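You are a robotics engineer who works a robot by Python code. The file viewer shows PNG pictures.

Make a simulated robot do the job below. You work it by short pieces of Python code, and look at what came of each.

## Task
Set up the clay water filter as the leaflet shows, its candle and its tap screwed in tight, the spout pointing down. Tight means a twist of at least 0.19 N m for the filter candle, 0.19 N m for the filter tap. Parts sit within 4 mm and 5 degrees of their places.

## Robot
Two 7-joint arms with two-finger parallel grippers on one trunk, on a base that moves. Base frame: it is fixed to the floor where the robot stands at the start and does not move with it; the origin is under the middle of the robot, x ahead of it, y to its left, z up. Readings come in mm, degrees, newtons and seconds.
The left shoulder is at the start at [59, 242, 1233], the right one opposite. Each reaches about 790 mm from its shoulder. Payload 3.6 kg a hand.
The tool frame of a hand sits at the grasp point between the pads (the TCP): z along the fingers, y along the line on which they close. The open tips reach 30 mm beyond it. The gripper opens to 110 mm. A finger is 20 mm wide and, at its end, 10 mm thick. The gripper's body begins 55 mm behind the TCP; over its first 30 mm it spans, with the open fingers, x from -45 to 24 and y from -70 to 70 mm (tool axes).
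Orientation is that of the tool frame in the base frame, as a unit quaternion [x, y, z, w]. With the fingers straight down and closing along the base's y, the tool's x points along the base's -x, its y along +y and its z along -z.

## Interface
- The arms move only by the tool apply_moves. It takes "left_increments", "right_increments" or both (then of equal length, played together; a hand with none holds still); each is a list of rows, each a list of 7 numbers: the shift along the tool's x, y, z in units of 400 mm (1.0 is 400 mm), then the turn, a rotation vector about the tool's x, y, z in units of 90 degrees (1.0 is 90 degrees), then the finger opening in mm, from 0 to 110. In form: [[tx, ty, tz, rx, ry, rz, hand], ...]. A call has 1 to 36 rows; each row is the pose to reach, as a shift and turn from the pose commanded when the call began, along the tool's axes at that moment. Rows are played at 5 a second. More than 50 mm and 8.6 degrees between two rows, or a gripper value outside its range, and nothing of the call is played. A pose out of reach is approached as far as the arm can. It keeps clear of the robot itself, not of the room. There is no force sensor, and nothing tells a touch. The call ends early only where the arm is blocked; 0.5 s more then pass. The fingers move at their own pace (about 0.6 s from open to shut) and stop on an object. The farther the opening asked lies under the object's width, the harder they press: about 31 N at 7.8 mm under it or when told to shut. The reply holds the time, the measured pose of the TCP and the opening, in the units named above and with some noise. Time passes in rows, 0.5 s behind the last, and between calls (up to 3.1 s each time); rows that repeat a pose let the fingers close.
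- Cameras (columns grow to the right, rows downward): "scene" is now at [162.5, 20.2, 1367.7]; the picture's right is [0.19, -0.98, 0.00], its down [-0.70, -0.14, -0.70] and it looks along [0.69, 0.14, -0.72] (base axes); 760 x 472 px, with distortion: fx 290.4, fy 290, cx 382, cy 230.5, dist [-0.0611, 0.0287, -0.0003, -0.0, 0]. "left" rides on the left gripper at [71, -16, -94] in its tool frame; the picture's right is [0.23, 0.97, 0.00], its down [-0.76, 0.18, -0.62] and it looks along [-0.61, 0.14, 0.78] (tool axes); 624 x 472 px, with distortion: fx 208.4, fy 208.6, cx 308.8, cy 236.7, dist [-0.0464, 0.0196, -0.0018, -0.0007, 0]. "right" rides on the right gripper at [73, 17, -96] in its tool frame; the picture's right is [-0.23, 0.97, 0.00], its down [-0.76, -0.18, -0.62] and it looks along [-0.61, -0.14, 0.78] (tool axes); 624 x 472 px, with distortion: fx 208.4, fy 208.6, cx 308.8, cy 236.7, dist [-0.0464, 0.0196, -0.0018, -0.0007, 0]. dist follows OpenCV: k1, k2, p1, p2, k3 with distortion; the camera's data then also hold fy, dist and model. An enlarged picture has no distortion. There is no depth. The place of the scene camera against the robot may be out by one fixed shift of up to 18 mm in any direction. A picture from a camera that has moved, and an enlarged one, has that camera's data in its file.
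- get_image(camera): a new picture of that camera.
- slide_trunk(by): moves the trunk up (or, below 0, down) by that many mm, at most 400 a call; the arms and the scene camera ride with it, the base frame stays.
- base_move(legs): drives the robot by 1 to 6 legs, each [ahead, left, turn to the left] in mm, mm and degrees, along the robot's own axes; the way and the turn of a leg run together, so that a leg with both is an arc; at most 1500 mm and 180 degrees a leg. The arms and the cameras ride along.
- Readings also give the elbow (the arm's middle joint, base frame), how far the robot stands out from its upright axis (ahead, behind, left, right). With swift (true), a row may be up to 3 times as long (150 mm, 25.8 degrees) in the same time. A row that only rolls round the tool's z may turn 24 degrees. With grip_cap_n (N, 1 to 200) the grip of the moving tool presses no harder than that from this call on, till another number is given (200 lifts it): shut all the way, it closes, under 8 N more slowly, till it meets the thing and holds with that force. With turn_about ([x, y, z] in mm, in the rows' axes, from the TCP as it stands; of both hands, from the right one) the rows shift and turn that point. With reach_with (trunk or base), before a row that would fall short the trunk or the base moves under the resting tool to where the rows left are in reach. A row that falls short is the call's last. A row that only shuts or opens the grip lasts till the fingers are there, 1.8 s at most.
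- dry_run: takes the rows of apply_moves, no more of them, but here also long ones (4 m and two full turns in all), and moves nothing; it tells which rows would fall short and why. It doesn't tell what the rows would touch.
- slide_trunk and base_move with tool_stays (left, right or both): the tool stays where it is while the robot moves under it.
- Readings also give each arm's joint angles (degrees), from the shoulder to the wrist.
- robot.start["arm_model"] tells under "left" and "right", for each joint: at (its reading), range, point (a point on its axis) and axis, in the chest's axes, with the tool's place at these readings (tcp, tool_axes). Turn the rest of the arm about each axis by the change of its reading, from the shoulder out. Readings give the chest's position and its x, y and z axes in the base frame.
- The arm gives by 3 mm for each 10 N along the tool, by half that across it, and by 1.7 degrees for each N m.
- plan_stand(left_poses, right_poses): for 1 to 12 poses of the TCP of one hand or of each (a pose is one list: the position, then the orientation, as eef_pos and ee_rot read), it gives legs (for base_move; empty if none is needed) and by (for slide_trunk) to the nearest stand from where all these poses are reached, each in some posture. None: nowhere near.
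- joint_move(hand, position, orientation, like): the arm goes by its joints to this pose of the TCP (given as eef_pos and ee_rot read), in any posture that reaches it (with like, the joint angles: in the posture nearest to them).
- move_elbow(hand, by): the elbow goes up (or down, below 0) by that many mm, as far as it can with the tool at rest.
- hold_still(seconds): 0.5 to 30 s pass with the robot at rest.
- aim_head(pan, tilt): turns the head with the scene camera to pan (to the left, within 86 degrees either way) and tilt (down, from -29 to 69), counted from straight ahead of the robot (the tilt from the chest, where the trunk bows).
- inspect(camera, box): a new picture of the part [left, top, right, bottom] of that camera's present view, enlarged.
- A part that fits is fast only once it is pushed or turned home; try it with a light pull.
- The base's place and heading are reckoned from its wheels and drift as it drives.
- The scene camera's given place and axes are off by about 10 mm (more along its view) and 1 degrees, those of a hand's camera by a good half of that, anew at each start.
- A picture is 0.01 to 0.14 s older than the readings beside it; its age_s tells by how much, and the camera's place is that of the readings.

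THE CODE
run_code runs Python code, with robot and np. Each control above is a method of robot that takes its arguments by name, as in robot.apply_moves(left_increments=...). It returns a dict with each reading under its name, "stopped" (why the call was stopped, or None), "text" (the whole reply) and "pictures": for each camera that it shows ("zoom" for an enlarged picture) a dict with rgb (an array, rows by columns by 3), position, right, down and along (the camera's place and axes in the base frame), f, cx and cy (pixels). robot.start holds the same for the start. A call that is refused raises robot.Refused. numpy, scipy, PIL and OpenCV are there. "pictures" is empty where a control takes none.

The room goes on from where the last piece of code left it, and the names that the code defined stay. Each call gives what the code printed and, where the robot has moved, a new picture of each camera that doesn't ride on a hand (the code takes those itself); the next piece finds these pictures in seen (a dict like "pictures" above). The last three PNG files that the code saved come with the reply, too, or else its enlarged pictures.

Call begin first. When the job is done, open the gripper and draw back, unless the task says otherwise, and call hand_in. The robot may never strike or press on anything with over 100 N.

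Request:
begin()

```text
The code runs in /workdir/runs/start0.
time_s: 0.0
left_eef_pos: [392.2, 266.9, 1230.6]
left_ee_rot: [0.0, 1.0, 0.0, -0.001]
left_grip_width: 110.0
left_joint angles: [130.0, 56.9, -95.5, 112.1, 163.7, -130.9, 105.3]
left_elbow: [220.1, 484.7, 1336.9]
right_eef_pos: [345.8, -39.2, 1280.1]
right_ee_rot: [0.0, 1.0, -0.001, -0.001]
right_grip_width: 110.2
right_joint angles: [130.4, 19.7, -83.6, 101.9, -97.3, 123.6, -135.9]
right_elbow: [306.4, -321.2, 1406.2]
trunk travel left (down, up): [-348.0, 415.0]
robot x, y, heading: [-1.0, -0.5, -0.2]
stands out: [448.0, 270.0, 554.0, 376.0]
chest position: [39.7, -0.2, 1235.1]
chest axes: [[0.9942, 0.0, -0.1079], [0.0, 1.0, -0.0001], [0.1079, 0.0001, 0.9942]]
head pan, tilt: [11.1, 45.7]
at 0 s; pictures: scene
```

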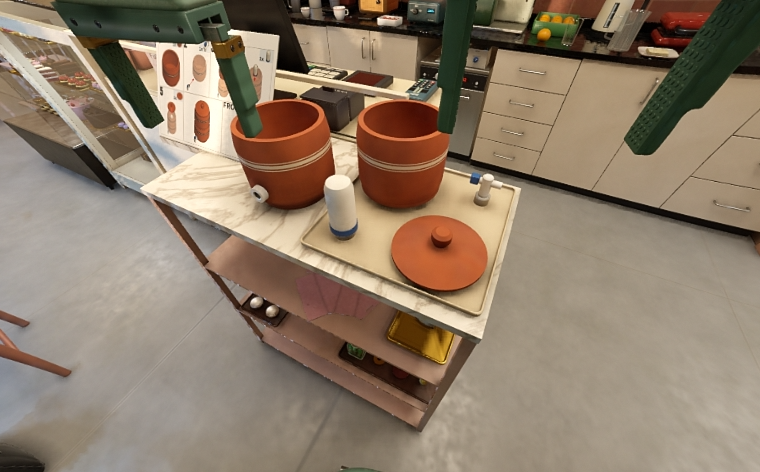

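```python
import json
print({k:v for k,v in robot.start.items() if k not in('pictures','text')})
from PIL import Image
r=robot.inspect(camera='scene',box=[140,20,300,170])
print(r['text']); print({k:v for k,v in r['pictures']['zoom'].items() if k!='rgb'})
r=robot.inspect(camera='scene',box=[210,80,540,320])
```

```text
{'stopped': None, 'time_s': 0.0, 'left_eef_pos': [392.2, 266.9, 1230.6], 'left_ee_rot': [0.0, 1.0, 0.0, -0.001], 'left_grip_width': 110.0, 'left_joint angles': [130.0, 56.9, -95.5, 112.1, 163.7, -130.9, 105.3], 'left_elbow': [220.1, 484.7, 1336.9], 'right_eef_pos': [345.8, -39.2, 1280.1], 'right_ee_rot': [0.0, 1.0, -0.001, -0.001], 'right_grip_width': 110.2, 'right_joint angles': [130.4, 19.7, -83.6, 101.9, -97.3, 123.6, -135.9], 'right_elbow': [306.4, -321.2, 1406.2], 'trunk travel left (down, up)': [-348.0, 415.0], 'robot x, y, heading': [-1.0, -0.5, -0.2], 'stands out': [448.0, 270.0, 554.0, 376.0], 'chest position': [39.7, -0.2, 1235.1], 'chest axes': [[0.9942, 0.0, -0.1079], [0.0, 1.0, -0.0001], [0.1079, 0.0001, 0.9942]], 'head pan, tilt': [11.1, 45.7], 'arm_model': {'left': {'at': [130.01, 56.87, -95.46, 112.14, 163.72, -130.95, 105.31], 'range': [[-66.0, 170.0], [-23.0, 147.0], [-147.0, 147.0], [2.0, 144.0], [-164.0, 164.0], [-164.0, 164.0], [-172.0, 172.0]], 'point': [[19.4, 173.5, 0.2], [19.4, 241.6, 0.2], [58.6, 319.9, 33.2], [170.4, 487.0, 123.5], [234.5, 428.1, 165.4], [330.5, 267.6, 223.5], [336.5, 267.5, 168.8]], 'axis': [[0.0, -1.0, -0.0001], [-0.6433, -0.0001, 0.7657], [-0.4184, -0.8374, -0.3517], [0.5793, 0.0521, -0.8135], [-0.4902, 0.8196, -0.2965], [-0.8848, 0.2281, 0.4063], [-0.1087, 0.0003, 0.9941]], 'slides': [False, False, False, False, False, False, False], 'tcp': [351.2, 267.5, 34.6], 'tool_axes': [[-0.9941, -0.0009, -0.1087], [-0.0008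, 1.0, -0.0004], [0.1087, -0.0003, -0.9941]]}, 'right': {'at': [130.35, 19.67, -83.63, 101.9, -97.26, 123.55, -135.86], 'range': [[-66.0, 170.0], [-23.0, 147.0], [-147.0, 147.0], [2.0, 144.0], [-164.0, 164.0], [-164.0, 164.0], [-172.0, 172.0]], 'point': [[19.4, -173.8, 0.2], [19.4, -241.9, 0.2], [86.6, -273.4, 57.3], [248.6, -319.6, 199.3], [273.0, -232.8, 234.1], [279.1, -39.9, 267.2], [285.0, -39.9, 212.5]], 'axis': [[0.0, -1.0, -0.0001], [0.6478, 0.0001, -0.7618], [0.7173, -0.3367, 0.6099], [-0.6722, -0.1045, 0.7329], [0.0312, 0.9851, 0.169], [-0.5463, 0.6214, -0.5617], [0.1072, 0.0005, -0.9942]], 'slides': [False, False, False, False, False, False, False], 'tcp': [299.5, -39.8, 78.3], 'tool_axes': [[-0.9942, -0.0005, -0.1072], [-0.0006, 1.0, 0.0004], [0.1072, 0.0005, -0.9942]]}}}
3.02 times; it has an f, cx and cy of its own
{'position': array([ 162.5,   20.2, 1367.7]), 'right': array([ 0.1933, -0.9811,  0.    ]), 'down': array([-0.7021, -0.1384, -0.6986]), 'along': array([ 0.6854,  0.135 , -0.7156]), 'f': 877.4, 'cx': 882.3, 'cy': 656.9, 'age_s': 0.042}
at 0 s; pictures: 002_zoom.png, 003_zoom.png
```

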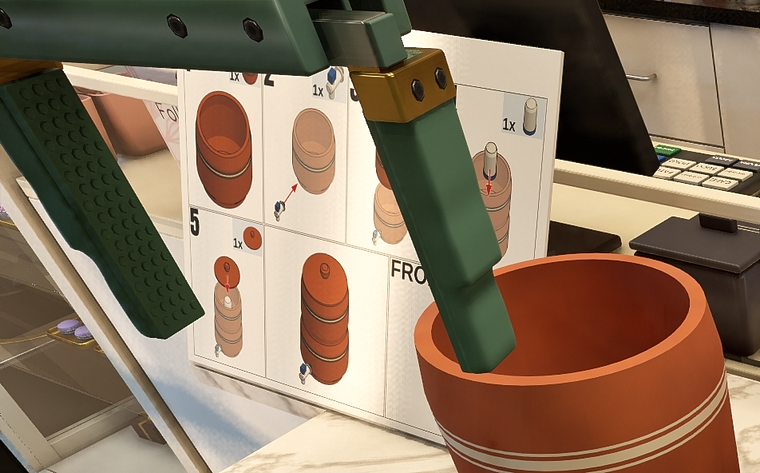

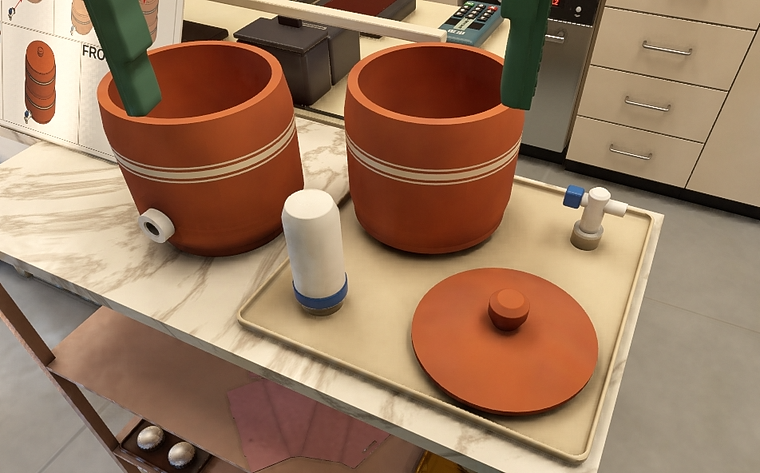

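```python
import cv2, numpy as np
from scipy.spatial.transform import Rotation as R
from PIL import Image
np.set_printoptions(precision=3,suppress=True,linewidth=160)
S=dict(robot.start)
def upd(r):
    for k,v in r.items():
        if k not in('pictures','text'): S[k]=v
    return r
def save(p,name):
    Image.fromarray(p['rgb']).save(name+'.png')
P={}
def snap(cam,name=None):
    r=upd(robot.get_image(camera=cam)); p=r['pictures'][cam]
    if name: P[name]=p; save(p,name)
    return p
l=snap('left','l0'); rr=snap('right','r0')
print({k:v for k,v in l.items() if k!='rgb'})
print({k:v for k,v in rr.items() if k!='rgb'})
P['s0']=robot.start['pictures']['scene']
print({k:v for k,v in P['s0'].items() if k!='rgb'})
```

```text
{'position': array([ 321.2,  250.5, 1324.7]), 'right': array([-0.228,  0.974, -0.   ]), 'down': array([0.761, 0.178, 0.624]), 'along': array([ 0.607,  0.142, -0.782]), 'f': 208.4, 'cx': 308.8, 'cy': 236.7, 'fy': 208.6, 'dist': array([-0.046,  0.02 , -0.002, -0.001,  0.   ]), 'model': 'radial', 'age_s': 0.05}
{'position': array([ 273.3,  -21.9, 1375.6]), 'right': array([0.228, 0.974, 0.001]), 'down': array([ 0.762, -0.178,  0.622]), 'along': array([ 0.606, -0.141, -0.783]), 'f': 208.4, 'cx': 308.8, 'cy': 236.7, 'fy': 208.6, 'dist': array([-0.046,  0.02 , -0.002, -0.001,  0.   ]), 'model': 'radial', 'age_s': 0.052}
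{'position': array([ 162.5,   20.2, 1367.7]), 'right': array([ 0.193, -0.981,  0.   ]), 'down': array([-0.702, -0.138, -0.699]), 'along': array([ 0.685,  0.135, -0.716]), 'f': 290.4, 'cx': 382.0, 'cy': 230.5, 'fy': 290.0, 'dist': array([-0.061,  0.029, -0.   , -0.   ,  0.   ]), 'model': 'radial', 'age_s': 0.042}
at 0 s; pictures: l0.png, r0.png
```

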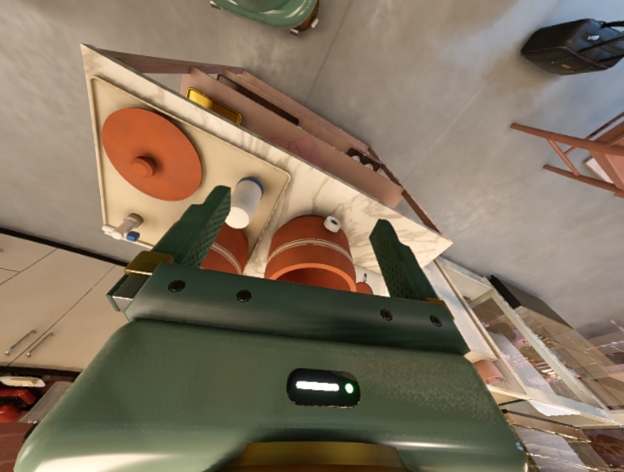

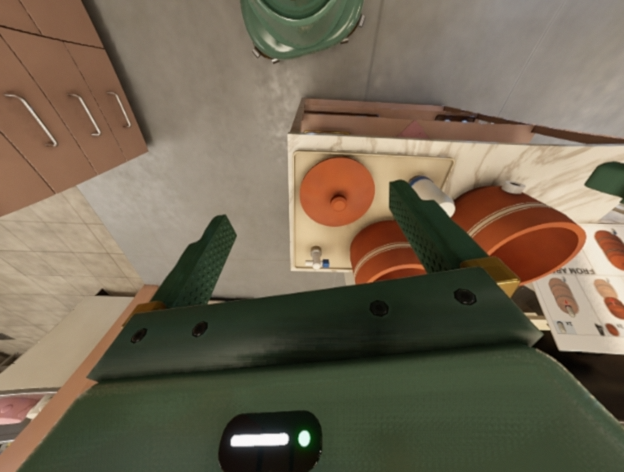

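```python
from scipy.spatial.transform import Slerp
def meas(h):
    return np.array(S[h+'_eef_pos'],float), R.from_quat(S[h+'_ee_rot'])
CMD={h:meas(h) for h in('left','right')}
GR={'left':110.,'right':110.}
def sync(h=None):
    for k in ([h] if h else ['left','right']): CMD[k]=meas(k)
def mkrows(h,wps,step=45.,astep=8.,grip=None):
    # wps: list of (pos,Rot[,grip]) absolute -> list of absolute rows
    p,r=CMD[h]; g=GR[h] if grip is None else grip; out=[]
    for w in wps:
        p1=np.array(w[0],float); r1=w[1]
        if len(w)>2 and w[2] is not None: g=w[2]
        rv=(r.inv()*r1).as_rotvec(); a=np.degrees(np.linalg.norm(rv))
        pure = a>1e-6 and np.degrees(np.linalg.norm(rv[:2]))<1e-4 and np.linalg.norm(p1-p)<1e-6
        n=max(1,int(np.ceil(np.linalg.norm(p1-p)/step-1e-9)),int(np.ceil(a/astep-1e-9)))
        for i in range(1,n+1):
            out.append((p+(p1-p)*i/n, r*R.from_rotvec(rv*i/n), g))
        p,r=p1,r1
    return out
def rel(h,rows):
    p0,r0=CMD[h]
    return [[float(x) for x in list(r0.inv().apply(p-p0)/400)+list(np.degrees((r0.inv()*r).as_rotvec())/90)+[g]] for p,r,g in rows]
def show(h):
    p,r=meas(h); pc,rc=CMD[h]
    print(h,'pos',p,'err',p-pc,'roterr',np.degrees((r*rc.inv()).as_rotvec()).round(2),'grip',S[h+'_grip_width'],'J',S[h+'_joint angles'],'t',S['time_s'])
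def play(h,rows,quiet=False,**kw):
    # splits into chunks (<=36 rows, <170 deg each)
    i=0; r=None
    while i<len(rows):
        j=i; r0=CMD[h][1]
        while j<len(rows) and j-i<36 and (r0.inv()*rows[j][1]).magnitude()<np.radians(170): j+=1
        ch=rows[i:j]
        r=upd(robot.apply_moves(**{h+'_increments':rel(h,ch)},**kw))
        CMD[h]=(ch[-1][0].copy(),ch[-1][1]); GR[h]=ch[-1][2]
        if r['stopped']:
            print('STOPPED',r['stopped']); print(r['text']); sync(h); break
        i=j
    if not quiet: show(h)
    return r
def goto(h,pos=None,rot=None,grip=None,step=45.,astep=8.,quiet=False,**kw):
    pos=CMD[h][0] if pos is None else pos; rot=CMD[h][1] if rot is None else rot
    return play(h,mkrows(h,[(pos,rot)],step,astep,grip),quiet,**kw)
def path(h,wps,step=45.,astep=8.,quiet=False,**kw):
    return play(h,mkrows(h,wps,step,astep),quiet,**kw)
def dry(h,wps):
    rows=[(np.array(w[0],float),w[1],GR[h]) for w in wps]
    r=robot.dry_run(**{h+'_increments':rel(h,rows)}); print(r['text']); return r
def grip(h,g,n=1,**kw):
    return play(h,[(CMD[h][0],CMD[h][1],float(g))]*n,**kw)
def ray(p,uv):
    uv=np.array(uv,float).reshape(-1,1,2)
    K=np.array([[p['f'],0,p['cx']],[0,p.get('fy',p['f']),p['cy']],[0,0,1]])
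    d=np.array(p['dist'],float) if 'dist' in p else np.zeros(5)
    n=cv2.undistortPointsIter(uv,K,d,None,None,(3,50,1e-9)).reshape(-1,2)
    v=n[:,:1]*p['right']+n[:,1:]*p['down']+p['along']
    v/=np.linalg.norm(v,axis=1,keepdims=True)
    return v[0] if len(v)==1 else v
def proj(p,X):
    X=np.array(X,float).reshape(-1,3)-p['position']
    M=np.linalg.inv(np.stack([p['right'],p['down'],p['along']],1))
    c=X@M.T; x=c[:,0]/c[:,2]; y=c[:,1]/c[:,2]
    if 'dist' in p:
        k1,k2,p1,p2,k3=p['dist']; r2=x*x+y*y; f=1+k1*r2+k2*r2**2+k3*r2**3
        x,y=x*f+2*p1*x*y+p2*(r2+2*x*x), y*f+p1*(r2+2*y*y)+2*p2*x*y
    o=np.stack([p['f']*x+p['cx'],p.get('fy',p['f'])*y+p['cy']],1)
    return o[0] if len(o)==1 else o
def tri(obs):
    A=np.zeros((3,3));b=np.zeros(3)
    for p,uv in obs:
        d=ray(p,uv); M=np.eye(3)-np.outer(d,d); A+=M; b+=M@p['position']
    X=np.linalg.solve(A,b)
    return X,[round(float(np.linalg.norm(np.cross(X-p['position'],ray(p,uv)))),1) for p,uv in obs]
def onz(p,uv,z):
    d=ray(p,uv); return p['position']+d*((z-p['position'][2])/d[...,2])[...,None]
def zoom(cam,box,name=None):
    r=upd(robot.inspect(camera=cam,box=[int(b) for b in box])); p=r['pictures']['zoom']
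    if name: P[name]=p; save(p,name)
    return p
DOWN=R.from_quat([0,1,0,0])
def dn(yaw): return R.from_euler('z',yaw,degrees=True)*DOWN
for nm,a,b,c in [('knob',(441,233),(143,168),(338,205)),('corner',(481,339),(81,44),(288,135)),('boss',(258,196),(334,224),(512,186))]:
    print(nm,tri([(P['s0'],a),(P['l0'],b),(P['r0'],c)]))
goto('left',[250,420,1300])
```

```text
knob (array([516.389,  -8.264, 984.604]), [20.3, 14.0, 9.7])
corner (array([369.538, -86.868, 919.664]), [15.8, 9.3, 8.9])
boss (array([ 538.504,  342.74 , 1002.777]), [13.9, 9.2, 10.8])
left pos [ 360.7  302.4 1245.7] err [ 110.7 -117.6  -54.3] roterr [-0.11 -0.57  0.46] grip 110.0 J [169.2, 54.9, -139.3, 116.1, 163.8, -110.4, 80.2] t 1.4
at 1 s; pictures: scene
```

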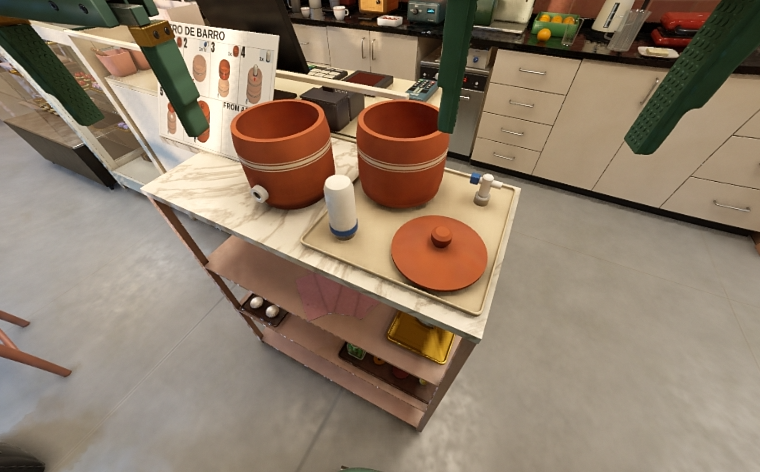

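```python
sync()
def play(h,rows,quiet=False,**kw):
    i=0; r=None
    while i<len(rows):
        j=i; r0=CMD[h][1]
        while j<len(rows) and j-i<36 and (r0.inv()*rows[j][1]).magnitude()<np.radians(170): j+=1
        ch=rows[i:j]
        r=upd(robot.apply_moves(**{h+'_increments':rel(h,ch)},**kw))
        CMD[h]=(ch[-1][0].copy(),ch[-1][1]); GR[h]=ch[-1][2]
        p,q=meas(h)
        bad=np.linalg.norm(p-CMD[h][0])>12 or np.degrees((q.inv()*CMD[h][1]).magnitude())>5
        S['last_text']=r['text']
        if r['stopped'] or bad or 'short' in r['text']:
            print('STOPPED',r['stopped']); print(r['text']); show(h); sync(h); raise RuntimeError('stopped/short')
        i=j
    if not quiet: show(h)
    return r
dry('left',[([400,480,1330],dn(0))])
dry('left',[([400,480,1330],dn(30))])
dry('left',[([400,480,1230],dn(60))])
r=robot.hold_still(seconds=0.5); print(r['text'])
```

```text
left hand would fall short: row 1 (row 1: joint 1, 5 at its end (1 is at the shoulder); short by 191.0 mm and 1.0 degrees; another posture of the arm reaches the last pose; with reach_with the robot looks for a place from which the rows are in reach)
left hand would fall short: row 1 (row 1: joint 1, 5 at its end (1 is at the shoulder); short by 191.0 mm and 28.0 degrees; another posture of the arm reaches the last pose; with reach_with the robot looks for a place from which the rows are in reach)
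every row is in reach
time_s: 1.9
left_eef_pos: [360.8, 302.5, 1245.6]
left_ee_rot: [-0.004, 1.0, -0.001, 0.004]
left_grip_width: 110.0
left_joint angles: [169.2, 54.9, -139.3, 116.1, 163.8, -110.4, 80.3]
left_elbow: [138.8, 485.9, 1413.3]
right_eef_pos: [346.1, -39.5, 1280.2]
right_ee_rot: [0.0, 1.0, -0.001, -0.001]
right_grip_width: 110.2
right_joint angles: [130.4, 19.7, -83.7, 101.8, -97.3, 123.6, -136.0]
right_elbow: [307.6, -320.4, 1407.0]
trunk travel left (down, up): [-348.0, 415.0]
robot x, y, heading: [-1.0, -0.5, -0.2]
stands out: [411.0, 270.0, 564.0, 376.0]
chest position: [39.5, -0.2, 1235.2]
chest axes: [[0.9942, 0.0, -0.1077], [0.0, 1.0, 0.0], [0.1077, 0.0, 0.9942]]
head pan, tilt: [11.1, 45.7]
at 2 s; pictures: scene
```

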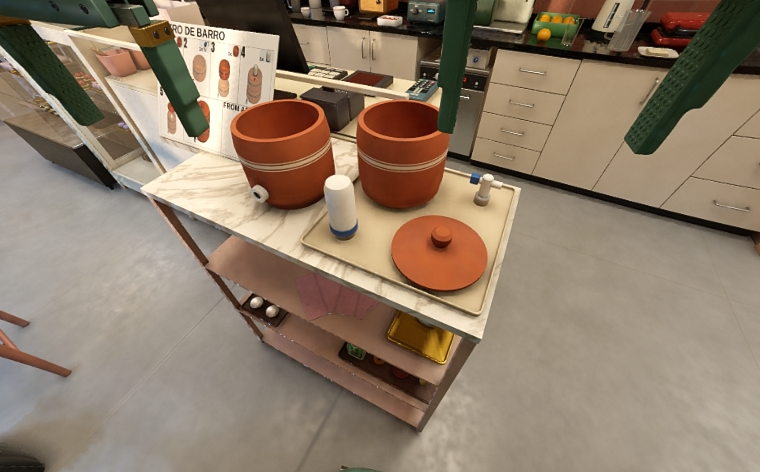

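```python
from scipy.optimize import least_squares
AM=robot.start['arm_model']
def chest():
    return np.array(S['chest position'],float), np.array(S['chest axes'],float).T
def rod(a,t):
    K=np.array([[0,-a[2],a[1]],[a[2],0,-a[0]],[-a[1],a[0],0]]); return np.eye(3)+np.sin(t)*K+(1-np.cos(t))*K@K
def fk(h,q,ch=None,full=False):
    m=AM[h]; Rm=np.eye(3); t=np.zeros(3); pts=[]; axs=[]
    for i in range(7):
        a=np.array(m['axis'][i]); a=a/np.linalg.norm(a); p=np.array(m['point'][i])
        pts.append(Rm@p+t); axs.append(Rm@a)
        Ri=rod(a,np.radians(q[i]-m['at'][i]))
        t=Rm@(p-Ri@p)+t; Rm=Rm@Ri
    c,C=ch or chest()
    pos=C@(Rm@np.array(m['tcp'])+t)+c; rot=C@Rm@np.array(m['tool_axes']).T
    if full: return pos,rot,np.array([C@p+c for p in pts]),np.array([C@a for a in axs])
    return pos,rot
def ik(h,pos,rot,q0,ch=None,margin=3,it=80):
    lim=np.array(AM[h]['range']); lo=lim[:,0]+margin; hi=lim[:,1]-margin
    q=np.clip(np.array(q0,float),lo,hi); Rt=rot.as_matrix(); pos=np.array(pos,float)
    for k in range(it):
        p,Rm,pts,axs=fk(h,q,ch,True)
        e=np.r_[(pos-p)/200,R.from_matrix(Rt@Rm.T).as_rotvec()]
        if np.linalg.norm(e)<1e-3: return q,True
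        J=np.vstack([np.cross(axs,p-pts).T/200,axs.T])
        free=np.ones(7,bool)
        for _ in range(3):
            Jf=J*free; dq=np.degrees(Jf.T@np.linalg.solve(Jf@Jf.T+0.002*np.eye(6),e))
            blk=((q<=lo+1e-6)&(dq<0))|((q>=hi-1e-6)&(dq>0))
            if not blk.any(): break
            free&=~blk
        m=np.abs(dq).max()
        if m>20: dq*=20/m
        q=np.clip(q+dq,lo,hi)
    return q,False
def marg(h,q):
    lim=np.array(AM[h]['range']); return np.minimum(q-lim[:,0],lim[:,1]-q).min()
def iks(h,pos,rot,n=40,ch=None,seed=0):
    rng=np.random.default_rng(seed); lim=np.array(AM[h]['range']); out=[]
    for i in range(n):
        q,ok=ik(h,pos,rot,rng.uniform(lim[:,0],lim[:,1]),ch)
        if ok: out.append(q)
    out.sort(key=lambda q:-marg(h,q)); return out
def listik(h,pos,rot,n=40,k=8,ch=None):
    o=iks(h,pos,rot,n,ch)
    for q in o[:k]: print(q.round(0),'m',marg(h,q).round(0),'elbow',fk(h,q,ch,True)[2][3].round(0))
    return o
for h in('left','right'):
    print(fk(h,S[h+'_joint angles']),S[h+'_eef_pos'])
listik('left',[400,480,1250],dn(0));print()
listik('left',[400,480,1250],dn(90));print()
listik('left',[400,480,1250],dn(180));print()
o=listik('right',[450,-100,1100],dn(0))
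```

```text
(array([ 360.7  ,  301.466, 1246.661]), array([[-1.   , -0.005,  0.009],
       [-0.005,  1.   ,  0.   ],
       [-0.009, -0.   , -1.   ]])) [360.7, 302.4, 1245.7]
(array([ 346.292,  -40.487, 1281.066]), array([[-1., -0., -0.],
       [-0.,  1.,  0.],
       [ 0.,  0., -1.]])) [346.1, -39.7, 1280.3]
[ -15.  112.   40.   90. -119.  135.  145.] m 27.0 elbow [ 128.  524. 1350.]
[ -12.  114.   35.   90. -114.  131.  146.] m 26.0 elbow [ 125.  520. 1360.]
[ 141.  -10.  108.   90. -103. -102.  -39.] m 13.0 elbow [ 285.  214. 1449.]
[137. -11. 103.  90.  16. 106.  73.] m 12.0 elbow [ 297.  210. 1434.]
[  -9.  115.   31.   90.  161. -128.   59.] m 3.0 elbow [ 122.  517. 1367.]
[  -4.  120.   20.   90.  161. -119.   51.] m 3.0 elbow [ 116.  506. 1391.]
[ 107.   -7.   64.   90.  -30. -161.  -17.] m 3.0 elbow [ 364.  228. 1303.]
[ -1. 144.  -9.  90. -63.  93. 145.] m 3.0 elbow [ 118.  428. 1478.]

[ -22.  110.   50.   90. -126.  141. -129.] m 23.0 elbow [ 135.  528. 1335.]
[ 152.   72. -122.   90. -133.  146. -132.] m 18.0 elbow [ 139.  530. 1325.]
[ 135.  -12.   99.   90.  -93. -109.   50.] m 11.0 elbow [ 305.  207. 1424.]
[ 129.  -12.   92.   90.  -83. -117.   50.] m 11.0 elbow [ 321.  204. 1400.]
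[ 139.   73. -105.   90. -145.  157. -140.] m 7.0 elbow [ 148.  532. 1307.]
[ 165.    7.  141.   90.  -15.   83. -155.] m 5.0 elbow [ 188.  297. 1513.]
[ 166.   68. -141.   90. -118.  134. -125.] m 4.0 elbow [ 127.  523. 1353.]
[ 107.   -7.   64.   90.  -31. -160.   73.] m 4.0 elbow [ 364.  227. 1303.]

[ -10.  115.   32.   90. -112.  129.  -33.] m 32.0 elbow [ 123.  518. 1365.]
[ -15.  112.   39.   90. -118.  134.  -35.] m 30.0 elbow [ 128.  523. 1352.]
[ -16.  111.   42.   90. -120.  136.  -36.] m 28.0 elbow [ 130.  525. 1347.]
[ 113.  -10.   72.   90.   16.  143. -142.] m 13.0 elbow [ 355.  215. 1332.]
[ 113.  -10.   72.   90.   17.  142. -142.] m 13.0 elbow [ 355.  215. 1333.]
[ 113.  -10.   72.   90.  -53. -142.  149.] m 13.0 elbow [ 354.  215. 1334.]
[  0. 135.   0.  90. -76. 101. -31.] m 12.0 elbow [ 111.  461. 1451.]
[ 122.  -12.   83.   90.   20.  126. -127.] m 11.0 elbow [ 338.  206. 1371.]

[ 104.   29.  -90.  103. -119.  113. -143.] m 29.0 elbow [ 343. -368. 1273.]
[ 130.   22. -123.  103.  -84.   80. -137.] m 24.0 elbow [ 315. -336. 1388.]
[  93.   28.  -75.  103. -137.  130. -152.] m 20.0 elbow [ 348. -363. 1224.]
[ 136.   18. -131.  103.  146.  -72.   82.] m 16.0 elbow [ 304. -318. 1413.]
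[  81.   23.  -60.  103.  148. -157.  141.] m 7.0 elbow [ 349. -342. 1168.]
at 2 s; pictures: none, as the robot has not moved
```

```python
def jmove(h,pos,rot,like=None):
    kw={} if like is None else {'like':[float(x) for x in like]}
    r=upd(robot.joint_move(hand=h,position=[float(x) for x in pos],orientation=[float(x) for x in rot.as_quat()],**kw))
    CMD[h]=(np.array(pos,float),rot)
    if r['stopped']: print('STOPPED',r['text']); sync(h)
    show(h); return r
goto('left',[300,520,1180],dn(70))
upd(robot.aim_head(pan=35,tilt=30))
s=snap('scene','s1')
```

```text
STOPPED None
time_s: 3.2
left_eef_pos: [339.7, 385.2, 1219.8]
left_ee_rot: [-0.23, 0.973, 0.002, 0.005]
left_grip_width: 110.0
left_joint angles: [170.7, 74.5, -137.9, 118.0, 163.8, -131.9, 113.7]
left_elbow: [107.2, 535.6, 1326.8]
left hand out of reach, approached as far as the arm can: row 4 (row 4: joint 1, 5 at its end (1 is at the shoulder); short by 16.0 mm and 5.0 degrees)
right_eef_pos: [345.8, -39.7, 1279.9]
right_ee_rot: [0.0, 1.0, -0.001, -0.001]
right_grip_width: 110.2
right_joint angles: [130.5, 19.6, -83.6, 101.8, -97.2, 123.7, -136.0]
right_elbow: [306.7, -319.4, 1404.8]
left joints allow a turn about the tool's z of: [280.0, -50.0]
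trunk travel left (down, up): [-348.0, 415.0]
robot x, y, heading: [-1.0, -0.5, -0.2]
stands out: [405.0, 270.0, 610.0, 377.0]
chest position: [38.8, -0.4, 1232.2]
chest axes: [[0.994, 0.0, -0.109], [0.0001, 1.0, 0.0003], [0.109, -0.0003, 0.994]]
head pan, tilt: [11.1, 45.7]
left pos [ 339.7  385.2 1219.8] err [  39.7 -134.8   39.8] roterr [  0.53  -0.35 -43.4 ] grip 110.0 J [170.7, 74.5, -137.9, 118.0, 163.8, -131.9, 113.7] t 3.2
Traceback (most recent call last):
  File "code6", line 8, in <module>
    goto('left',[300,520,1180],dn(70))
    ~~~~^^^^^^^^^^^^^^^^^^^^^^^^^^^^^^
  File "code3", line 44, in goto
    return play(h,mkrows(h,[(pos,rot)],step,astep,grip),quiet,**kw)
  File "code4", line 15, in play
    print('STOPPED',r['stopped']); print(r['text']); show(h); sync(h); raise RuntimeError('stopped/short')
                                                                       ^^^^^^^^^^^^^^^^^^^^^^^^^^^^^^^^^^^
RuntimeError: stopped/short
at 3 s; pictures: scene
```

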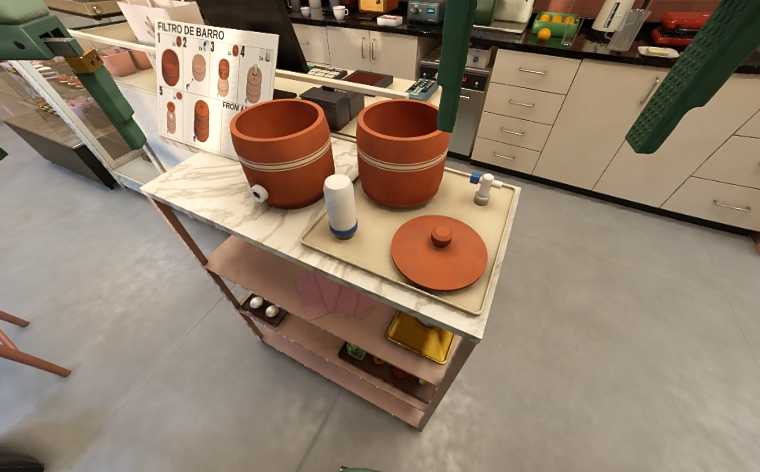

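```python
upd(robot.aim_head(pan=40,tilt=25))
s=snap('scene','s1')
X=P['s0']['position']+ray(P['s0'],(215,90))*800
u=proj(s,X);print(u)
z=zoom('scene',[u[0]-90,u[1]-56,u[0]+90,u[1]+56],'z1')
```

```text
[398.516 207.625]
at 4 s; pictures: scene, s1.png, z1.png
```

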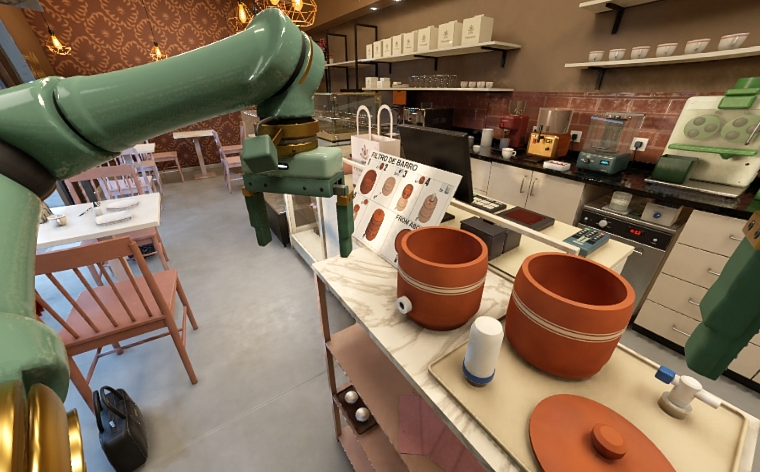

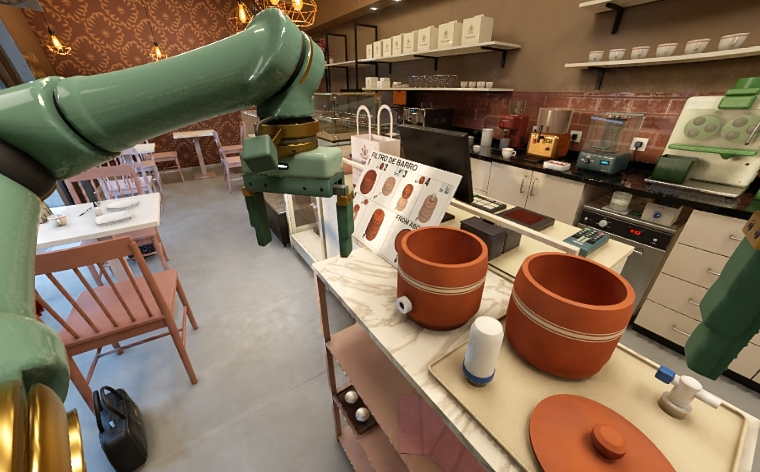

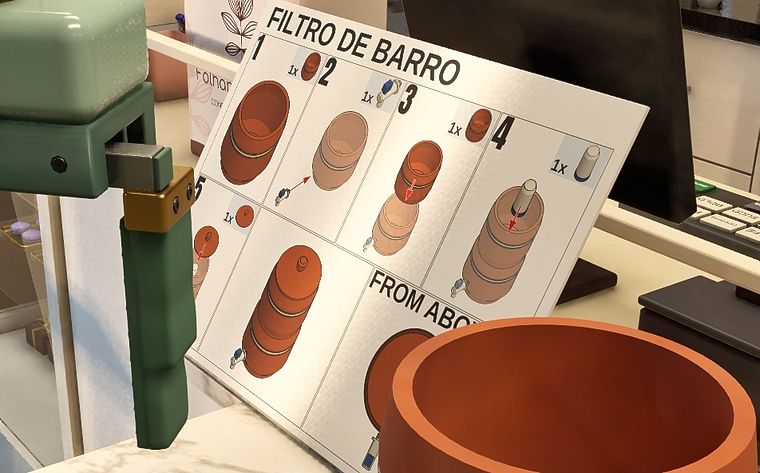

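```python
z=zoom('scene',[370,150,450,200],'z2')
z=zoom('scene',[350,200,430,262],'z3')
z=zoom('scene',[640,355,740,425],'z4')
```

```text
at 4 s; pictures: z2.png, z3.png, z4.png
```

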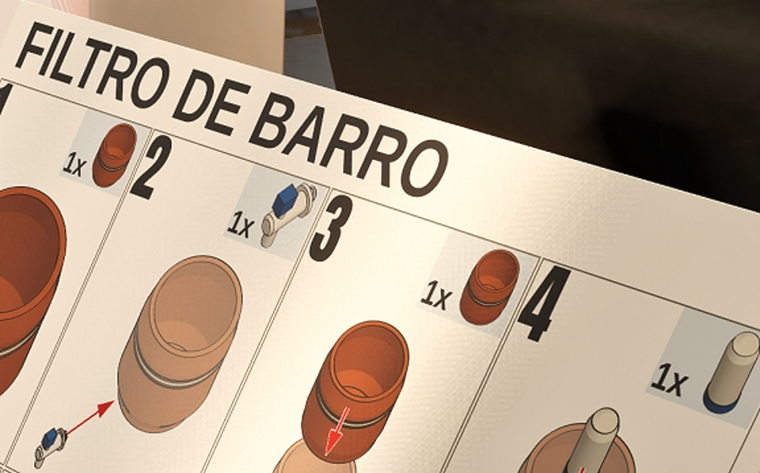

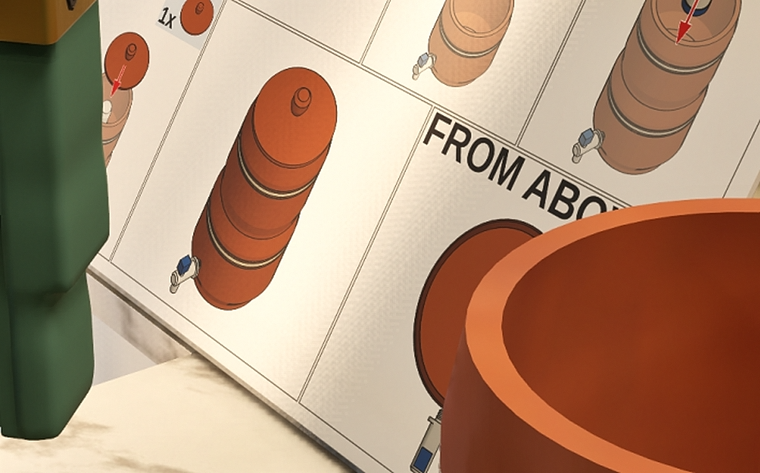

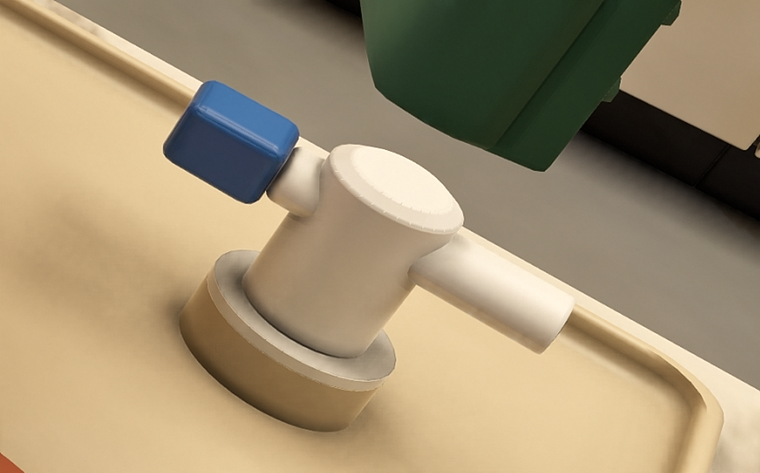

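```python
for nm,a,b,c in [('corner',(481,339),(81,44),(288,135)),('cornerL',(140,189),(453,244),None),('cornerB',(521,188),None,(290,271)),('tap',(488,177),(118,234),(317,266))]:
    print(nm,tri([(P[k],u) for k,u in zip(('s0','l0','r0'),(a,b,c)) if u]))
print(tri([(P['l0'],(81,44)),(P['r0'],(288,135))]))
print(tri([(P['l0'],(143,168)),(P['r0'],(338,205))]))
print(tri([(P['l0'],(334,224)),(P['r0'],(512,186))]))
def tilt(yaw,pitch,roll=0):
    # tool z: pitch 0 = down, 90 = horizontal toward yaw; roll about tool z
    return R.from_euler('z',yaw,degrees=True)*R.from_euler('y',-pitch,degrees=True)*DOWN*R.from_euler('z',roll,degrees=True)
print(tilt(0,90).as_matrix())
for rl in (0,180):
  listik('left',[480,350,980],tilt(-13,90,rl));print()
listik('left',[450,380,1200],tilt(-13,20,0));print()
o=listik('left',[450,380,1200],tilt(-13,20,180))
```

```text
corner (array([369.538, -86.868, 919.664]), [15.8, 9.3, 8.9])
cornerL (array([ 509.015,  578.388, 1025.803]), [1.5, 1.5])
cornerB (array([ 595.217, -137.866, 1067.798]), [1.0, 1.0])
tap (array([676.143, -90.977, 999.922]), [25.3, 18.1, 8.9])
(array([365.999, -87.785, 903.415]), [2.2, 2.2])
(array([519.752, -11.038, 959.749]), [0.7, 0.7])
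(array([551.094, 357.639, 971.774]), [0.3, 0.3])
[[-0.  0.  1.]
 [ 0.  1.  0.]
 [-1.  0. -0.]]
[ -12.   31.    8.  114. -104.   12.  131.] m 30.0 elbow [  6. 406. 970.]
[-13.  41.   2. 114. -29.  -2.  69.] m 30.0 elbow [ 11. 447. 999.]
[ -7.  13.  20. 114.  87. -34. -49.] m 30.0 elbow [ 19. 322. 930.]
[ -9.  61. -16. 114. -73. -25. 138.] m 30.0 elbow [  46.  510. 1069.]
[-13.  42.   1. 114. 131.   3. -93.] m 30.0 elbow [  12.  450. 1002.]
[-13.  42.   1. 114. 131.   3. -93.] m 30.0 elbow [  12.  450. 1002.]
[ 51.  78. -91. 114.  92.  56. -53.] m 30.0 elbow [ 125.  540. 1163.]
[ 22.  76. -59. 114.  92.  48. -53.] m 30.0 elbow [ 101.  538. 1139.]

[ -12.   33.    7.  114. -105.   10.  -46.] m 30.0 elbow [  6. 413. 974.]
[ -13.   41.    1.  114.  -34.   -2. -106.] m 30.0 elbow [  11.  448. 1000.]
[-13.  42.   1. 114. -43.  -2. -97.] m 30.0 elbow [  12.  450. 1001.]
[  72.   77. -116.  114.   92.   62.  128.] m 30.0 elbow [ 144.  539. 1179.]
[ -10.   23.   13.  114. -106.   21.  -58.] m 30.0 elbow [  8. 371. 950.]
[ 37.  77. -76. 114.  92.  53. 127.] m 30.0 elbow [ 115.  540. 1152.]
[  -3.    5.   26.  114. -116.   45.  -73.] m 28.0 elbow [ 34. 281. 921.]
[  11.  -15.   46.  114. -134.   76.  -93.] m 8.0 elbow [106. 180. 927.]

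[-11. 114.  30. 111. 134. -86.  44.] m 30.0 elbow [ 126.  520. 1358.]
[ -6. 119.  22. 111. 136. -80.  39.] m 28.0 elbow [ 121.  510. 1381.]
[  70.   64.  -26.  111.  144. -150.   84.] m 14.0 elbow [ 206.  515. 1187.]
[ -0. 133.   6. 111. 144. -63.  25.] m 14.0 elbow [ 113.  468. 1440.]
[  73.   66.  -31.  111. -151.  142.  148.] m 13.0 elbow [ 198.  521. 1199.]
[ 162.   69. -140.  111.  133.  -92.   48.] m 7.0 elbow [ 133.  527. 1337.]
[ 162.  -10.  140.  111. -114.  -61.  -59.] m 7.0 elbow [ 208.  204. 1504.]
[154. -18. 130. 111.  41.  72.  77.] m 5.0 elbow [ 237.  168. 1479.]

[ -33.  107.   59.  111. -110.  101.   -9.] m 33.0 elbow [ 143.  534. 1308.]
[-11. 114.  30. 111. -96.  86.  -6.] m 33.0 elbow [ 127.  520. 1358.]
[  -7.  118.   23.  111.  136.  -81. -140.] m 28.0 elbow [ 122.  512. 1377.]
[ -3. 124.  15. 111. -83.  74.  -6.] m 23.0 elbow [ 117.  497. 1402.]
[  80.   70.  -41.  111. -142.  134.  -26.] m 22.0 elbow [ 187.  527. 1216.]
[  71.   65.  -28.  111.  142. -146.  -99.] m 18.0 elbow [ 202.  518. 1193.]
[ -1. 132.   7. 111. -71.  65.  -9.] m 15.0 elbow [ 114.  472. 1436.]
[ 156.   72. -132.  111. -106.   96.   -8.] m 14.0 elbow [ 137.  531. 1323.]
at 4 s; pictures: none, as the robot has not moved
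```

```python
r=upd(robot.slide_trunk(by=200)); print(r['text']); sync()
upd(robot.aim_head(pan=15,tilt=50))
listik('left',[450,380,1220],tilt(-13,0,0));print()
o=listik('right',[450,0,1220],tilt(-13,0,0))
```

```text
time_s: 7.5
left_eef_pos: [340.3, 385.0, 1420.3]
left_ee_rot: [-0.23, 0.973, 0.001, 0.004]
left_grip_width: 110.0
left_joint angles: [151.1, 71.5, -126.5, 111.7, 160.5, -130.2, 110.8]
left_elbow: [100.9, 531.6, 1531.8]
right_eef_pos: [347.3, -39.5, 1480.8]
right_ee_rot: [0.0, 1.0, -0.001, -0.001]
right_grip_width: 110.2
right_joint angles: [129.3, 18.7, -92.5, 95.7, -92.6, 118.3, -141.7]
right_elbow: [265.4, -315.6, 1621.6]
trunk travel left (down, up): [-548.0, 215.0]
robot x, y, heading: [-1.0, -0.5, -0.2]
stands out: [405.0, 270.0, 603.0, 371.0]
chest position: [4.7, -0.6, 1434.8]
chest axes: [[0.9999, 0.0, -0.0159], [0.0, 1.0, -0.0002], [0.0159, 0.0002, 0.9999]]
head pan, tilt: [40.0, 24.9]
[  59.   58.  -51.   95.  121. -129.   63.] m 35.0 elbow [ 190.  494. 1355.]
[  47.   50.  -29.   95.  126. -151.   75.] m 13.0 elbow [ 195.  469. 1305.]
[  47.   49.  -29.   95.  126. -152.   75.] m 12.0 elbow [ 195.  468. 1304.]
[-47. 138.  18.  95. 141. -61.  25.] m 9.0 elbow [ 219.  444. 1572.]
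[123. -11. 141.  95.  37.  59.  95.] m 6.0 elbow [ 299.  200. 1579.]
[  45.   47.  -26.   95.  128. -158.   79.] m 6.0 elbow [ 197.  462. 1296.]
[ 123.  -10.  141.   95. -112.  -59.  -53.] m 6.0 elbow [ 298.  202. 1581.]
[115. -18. 128.  95. -94. -71. -56.] m 5.0 elbow [ 308.  165. 1543.]

[  92.    9.  -95.   82. -120.  102. -126.] m 32.0 elbow [ 336. -265. 1436.]
[  97.    9. -103.   82. -111.   95. -123.] m 32.0 elbow [ 336. -261. 1460.]
[ 115.   -1. -130.   82.  144.  -68.   95.] m 17.0 elbow [ 315. -216. 1547.]
[  77.    8.  -76.   82. -149.  124. -140.] m 15.0 elbow [ 330. -260. 1368.]
[ 119.   -4. -135.   82.  -65.   64. -124.] m 12.0 elbow [ 308. -202. 1561.]
[ 121.   -6. -139.   82.  154.  -61.   86.] m 8.0 elbow [ 302. -191. 1569.]
[  61.    0.  -52.   82.  122. -161.  146.] m 3.0 elbow [ 303. -221. 1294.]
[  61.    0.  -52.   82.  122. -161.  146.] m 3.0 elbow [ 303. -221. 1294.]
at 9 s; pictures: scene
```

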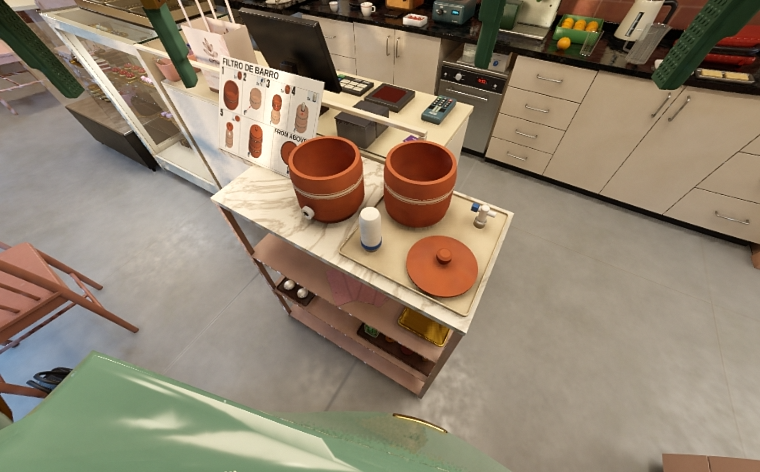

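```python
def snap(cam,name=None,sv=True):
    r=upd(robot.get_image(camera=cam)); p=r['pictures'][cam]
    if cam!='scene': p['hand']=cam; p['tcp']=meas(cam)
    if name:
        P[name]=p
        if sv: save(p,name)
    return p
def zoom(cam,box,name=None,sv=True):
    r=upd(robot.inspect(camera=cam,box=[int(b) for b in box])); p=r['pictures']['zoom']
    if cam!='scene': p['hand']=cam; p['tcp']=meas(cam)
    if name:
        P[name]=p
        if sv: save(p,name)
    return p
jmove('left',[470,380,1230],tilt(-13,0,0),like=[75,60,-75,95,121,-115,60])
goto('right',[450,20,1230],tilt(-13,0,0))
a=snap('left','l1'); b=snap('right','r1')
z=zoom('left',[130,0,490,270],'l1z'); print({k:v for k,v in z.items() if k!='rgb'}, z['rgb'].shape)
```

```text
left pos [ 470.6  380.  1230.3] err [0.6 0.  0.3] roterr [-0.23  0.03  0.03] grip 110.0 J [77.0, 59.4, -73.2, 90.1, 121.8, -116.2, 55.2] t 11.5
right pos [ 449.5   20.4 1229.7] err [-0.5  0.4 -0.3] roterr [ 0.01  0.11 -0.09] grip 110.2 J [99.8, 4.8, -105.3, 79.5, -106.0, 92.7, -122.4] t 14.1
{'position': array([ 398.3,  378.4, 1323.9]), 'right': array([-0.003,  1.   , -0.001]), 'down': array([0.78 , 0.003, 0.626]), 'along': array([ 0.626,  0.001, -0.78 ]), 'f': 352.0, 'cx': 309.2, 'cy': 410.3, 'age_s': 0.031, 'hand': 'left', 'tcp': (array([ 470.5,  380.2, 1230.4]), Rotation.from_matrix(array([[-0.974,  0.224,  0.002],
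                            [ 0.224,  0.974, -0.004],
                            [-0.002, -0.004, -1.   ]])))} (471, 624, 3)
at 14 s; pictures: scene, l1.png, r1.png, l1z.png
```

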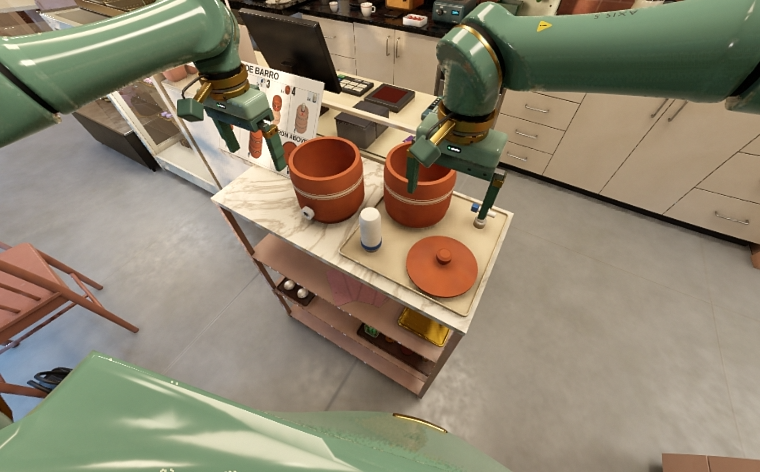

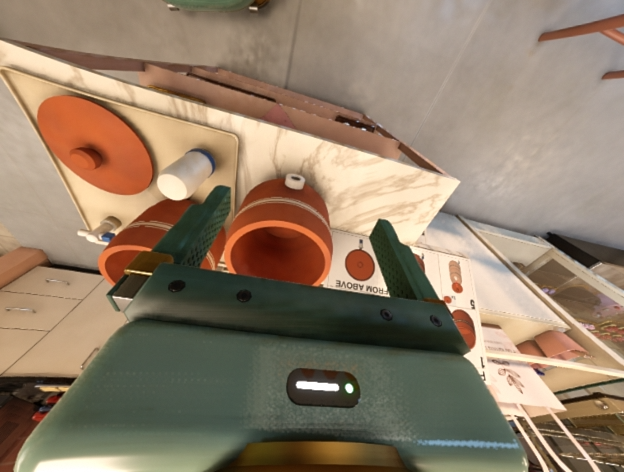

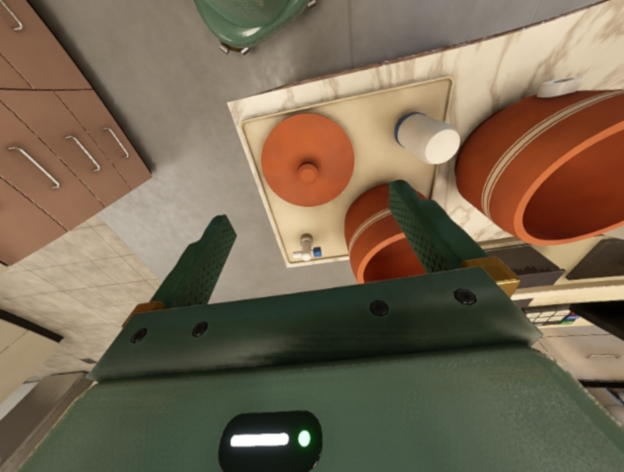

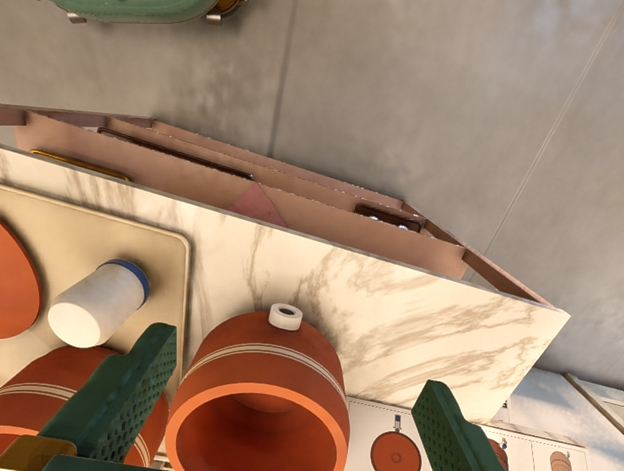

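```python
CAL=[]
def calshot(h,pos,rot):
    goto(h,pos,rot,quiet=True)
    upd(robot.hold_still(seconds=0.5))
    n=f'c{len(CAL)}'
    p=zoom(h,[130,0,490,270],n,sv=False); CAL.append(p)
    print(n,h,S[h+'_eef_pos'],S[h+'_joint angles'])
for pos,y,pt in [([470,380,1230],-13,0),([540,400,1230],-13,-10),([560,330,1240],-45,-10),([520,450,1230],20,-10),([590,420,1270],-20,-20),([450,320,1200],-20,15),([520,470,1220],-70,0),([540,330,1230],45,0),([480,420,1230],-13,0)]:
    try: calshot('left',pos,tilt(y,pt))
    except RuntimeError as e: pass
def montage(ims,name,cols=3,sc=0.66):
    ims=[cv2.resize(i,None,fx=sc,fy=sc,interpolation=cv2.INTER_AREA) for i in ims]
    H=max(i.shape[0] for i in ims); W=max(i.shape[1] for i in ims)
    rows=(len(ims)+cols-1)//cols; M=np.zeros((rows*H,cols*W,3),np.uint8)
    for k,i in enumerate(ims): M[k//cols*H:k//cols*H+i.shape[0],k%cols*W:k%cols*W+i.shape[1]]=i
    Image.fromarray(M).save(name+'.png')
montage([p['rgb'] for p in CAL],'m1')
```

```text
c0 left [470.7, 380.3, 1230.4] [77.0, 59.5, -73.2, 90.1, 121.8, -116.1, 55.1]
c1 left [541.2, 399.6, 1230.7] [83.2, 39.0, -76.1, 50.3, 126.0, -129.6, 44.1]
c2 left [561.0, 330.1, 1239.4] [82.9, 31.5, -73.4, 53.7, 121.6, -132.6, 23.5]
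c3 left [520.1, 450.7, 1231.1] [84.1, 46.0, -78.9, 49.3, 130.8, -126.0, 67.7]
STOPPED None
time_s: 22.8
left_eef_pos: [550.0, 436.2, 1248.7]
left_ee_rot: [-0.023, 0.992, 0.004, -0.126]
left_grip_width: 110.0
left_joint angles: [89.5, 23.4, -76.6, 10.0, 122.1, -132.5, 37.0]
left_elbow: [324.5, 339.4, 1435.2]
left hand out of reach, approached as far as the arm can: row 3 (row 3: the arm is stretched; short by 6.0 mm and 3.0 degrees)
right_eef_pos: [449.4, 20.9, 1230.1]
right_ee_rot: [0.113, 0.994, 0.0, -0.001]
right_grip_width: 110.2
right_joint angles: [100.0, 4.8, -105.2, 79.6, -105.9, 92.8, -122.4]
right_elbow: [336.1, -241.2, 1474.1]
left joints allow a turn about the tool's z of: [210.0, -130.0]
trunk travel left (down, up): [-548.0, 215.0]
robot x, y, heading: [-1.0, -0.5, -0.2]
stands out: [657.0, 270.0, 507.0, 306.0]
chest position: [6.3, -0.2, 1435.9]
chest axes: [[0.9999, 0.0001, -0.0157], [-0.0001, 1.0, -0.0004], [0.0157, 0.0004, 0.9999]]
head pan, tilt: [15.0, 50.1]
left pos [ 550.   436.2 1248.7] err [-40.   16.2 -21.3] roterr [-0.06 -5.63 22.5 ] grip 110.0 J [89.5, 23.4, -76.6, 10.0, 122.1, -132.5, 37.0] t 22.8
c4 left [449.8, 319.3, 1197.8] [46.8, 58.9, -43.7, 110.1, 101.1, -107.5, 53.7]
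c5 left [518.8, 471.1, 1219.6] [64.0, 47.9, -42.2, 62.3, 108.6, -131.3, -19.0]
c6 left [540.0, 330.3, 1228.6] [75.2, 41.7, -65.1, 71.4, 117.3, -123.6, 113.8]
c7 left [479.2, 420.6, 1229.0] [63.5, 56.7, -51.6, 83.3, 119.4, -128.8, 52.9]
at 34 s; pictures: scene, m1.png
```

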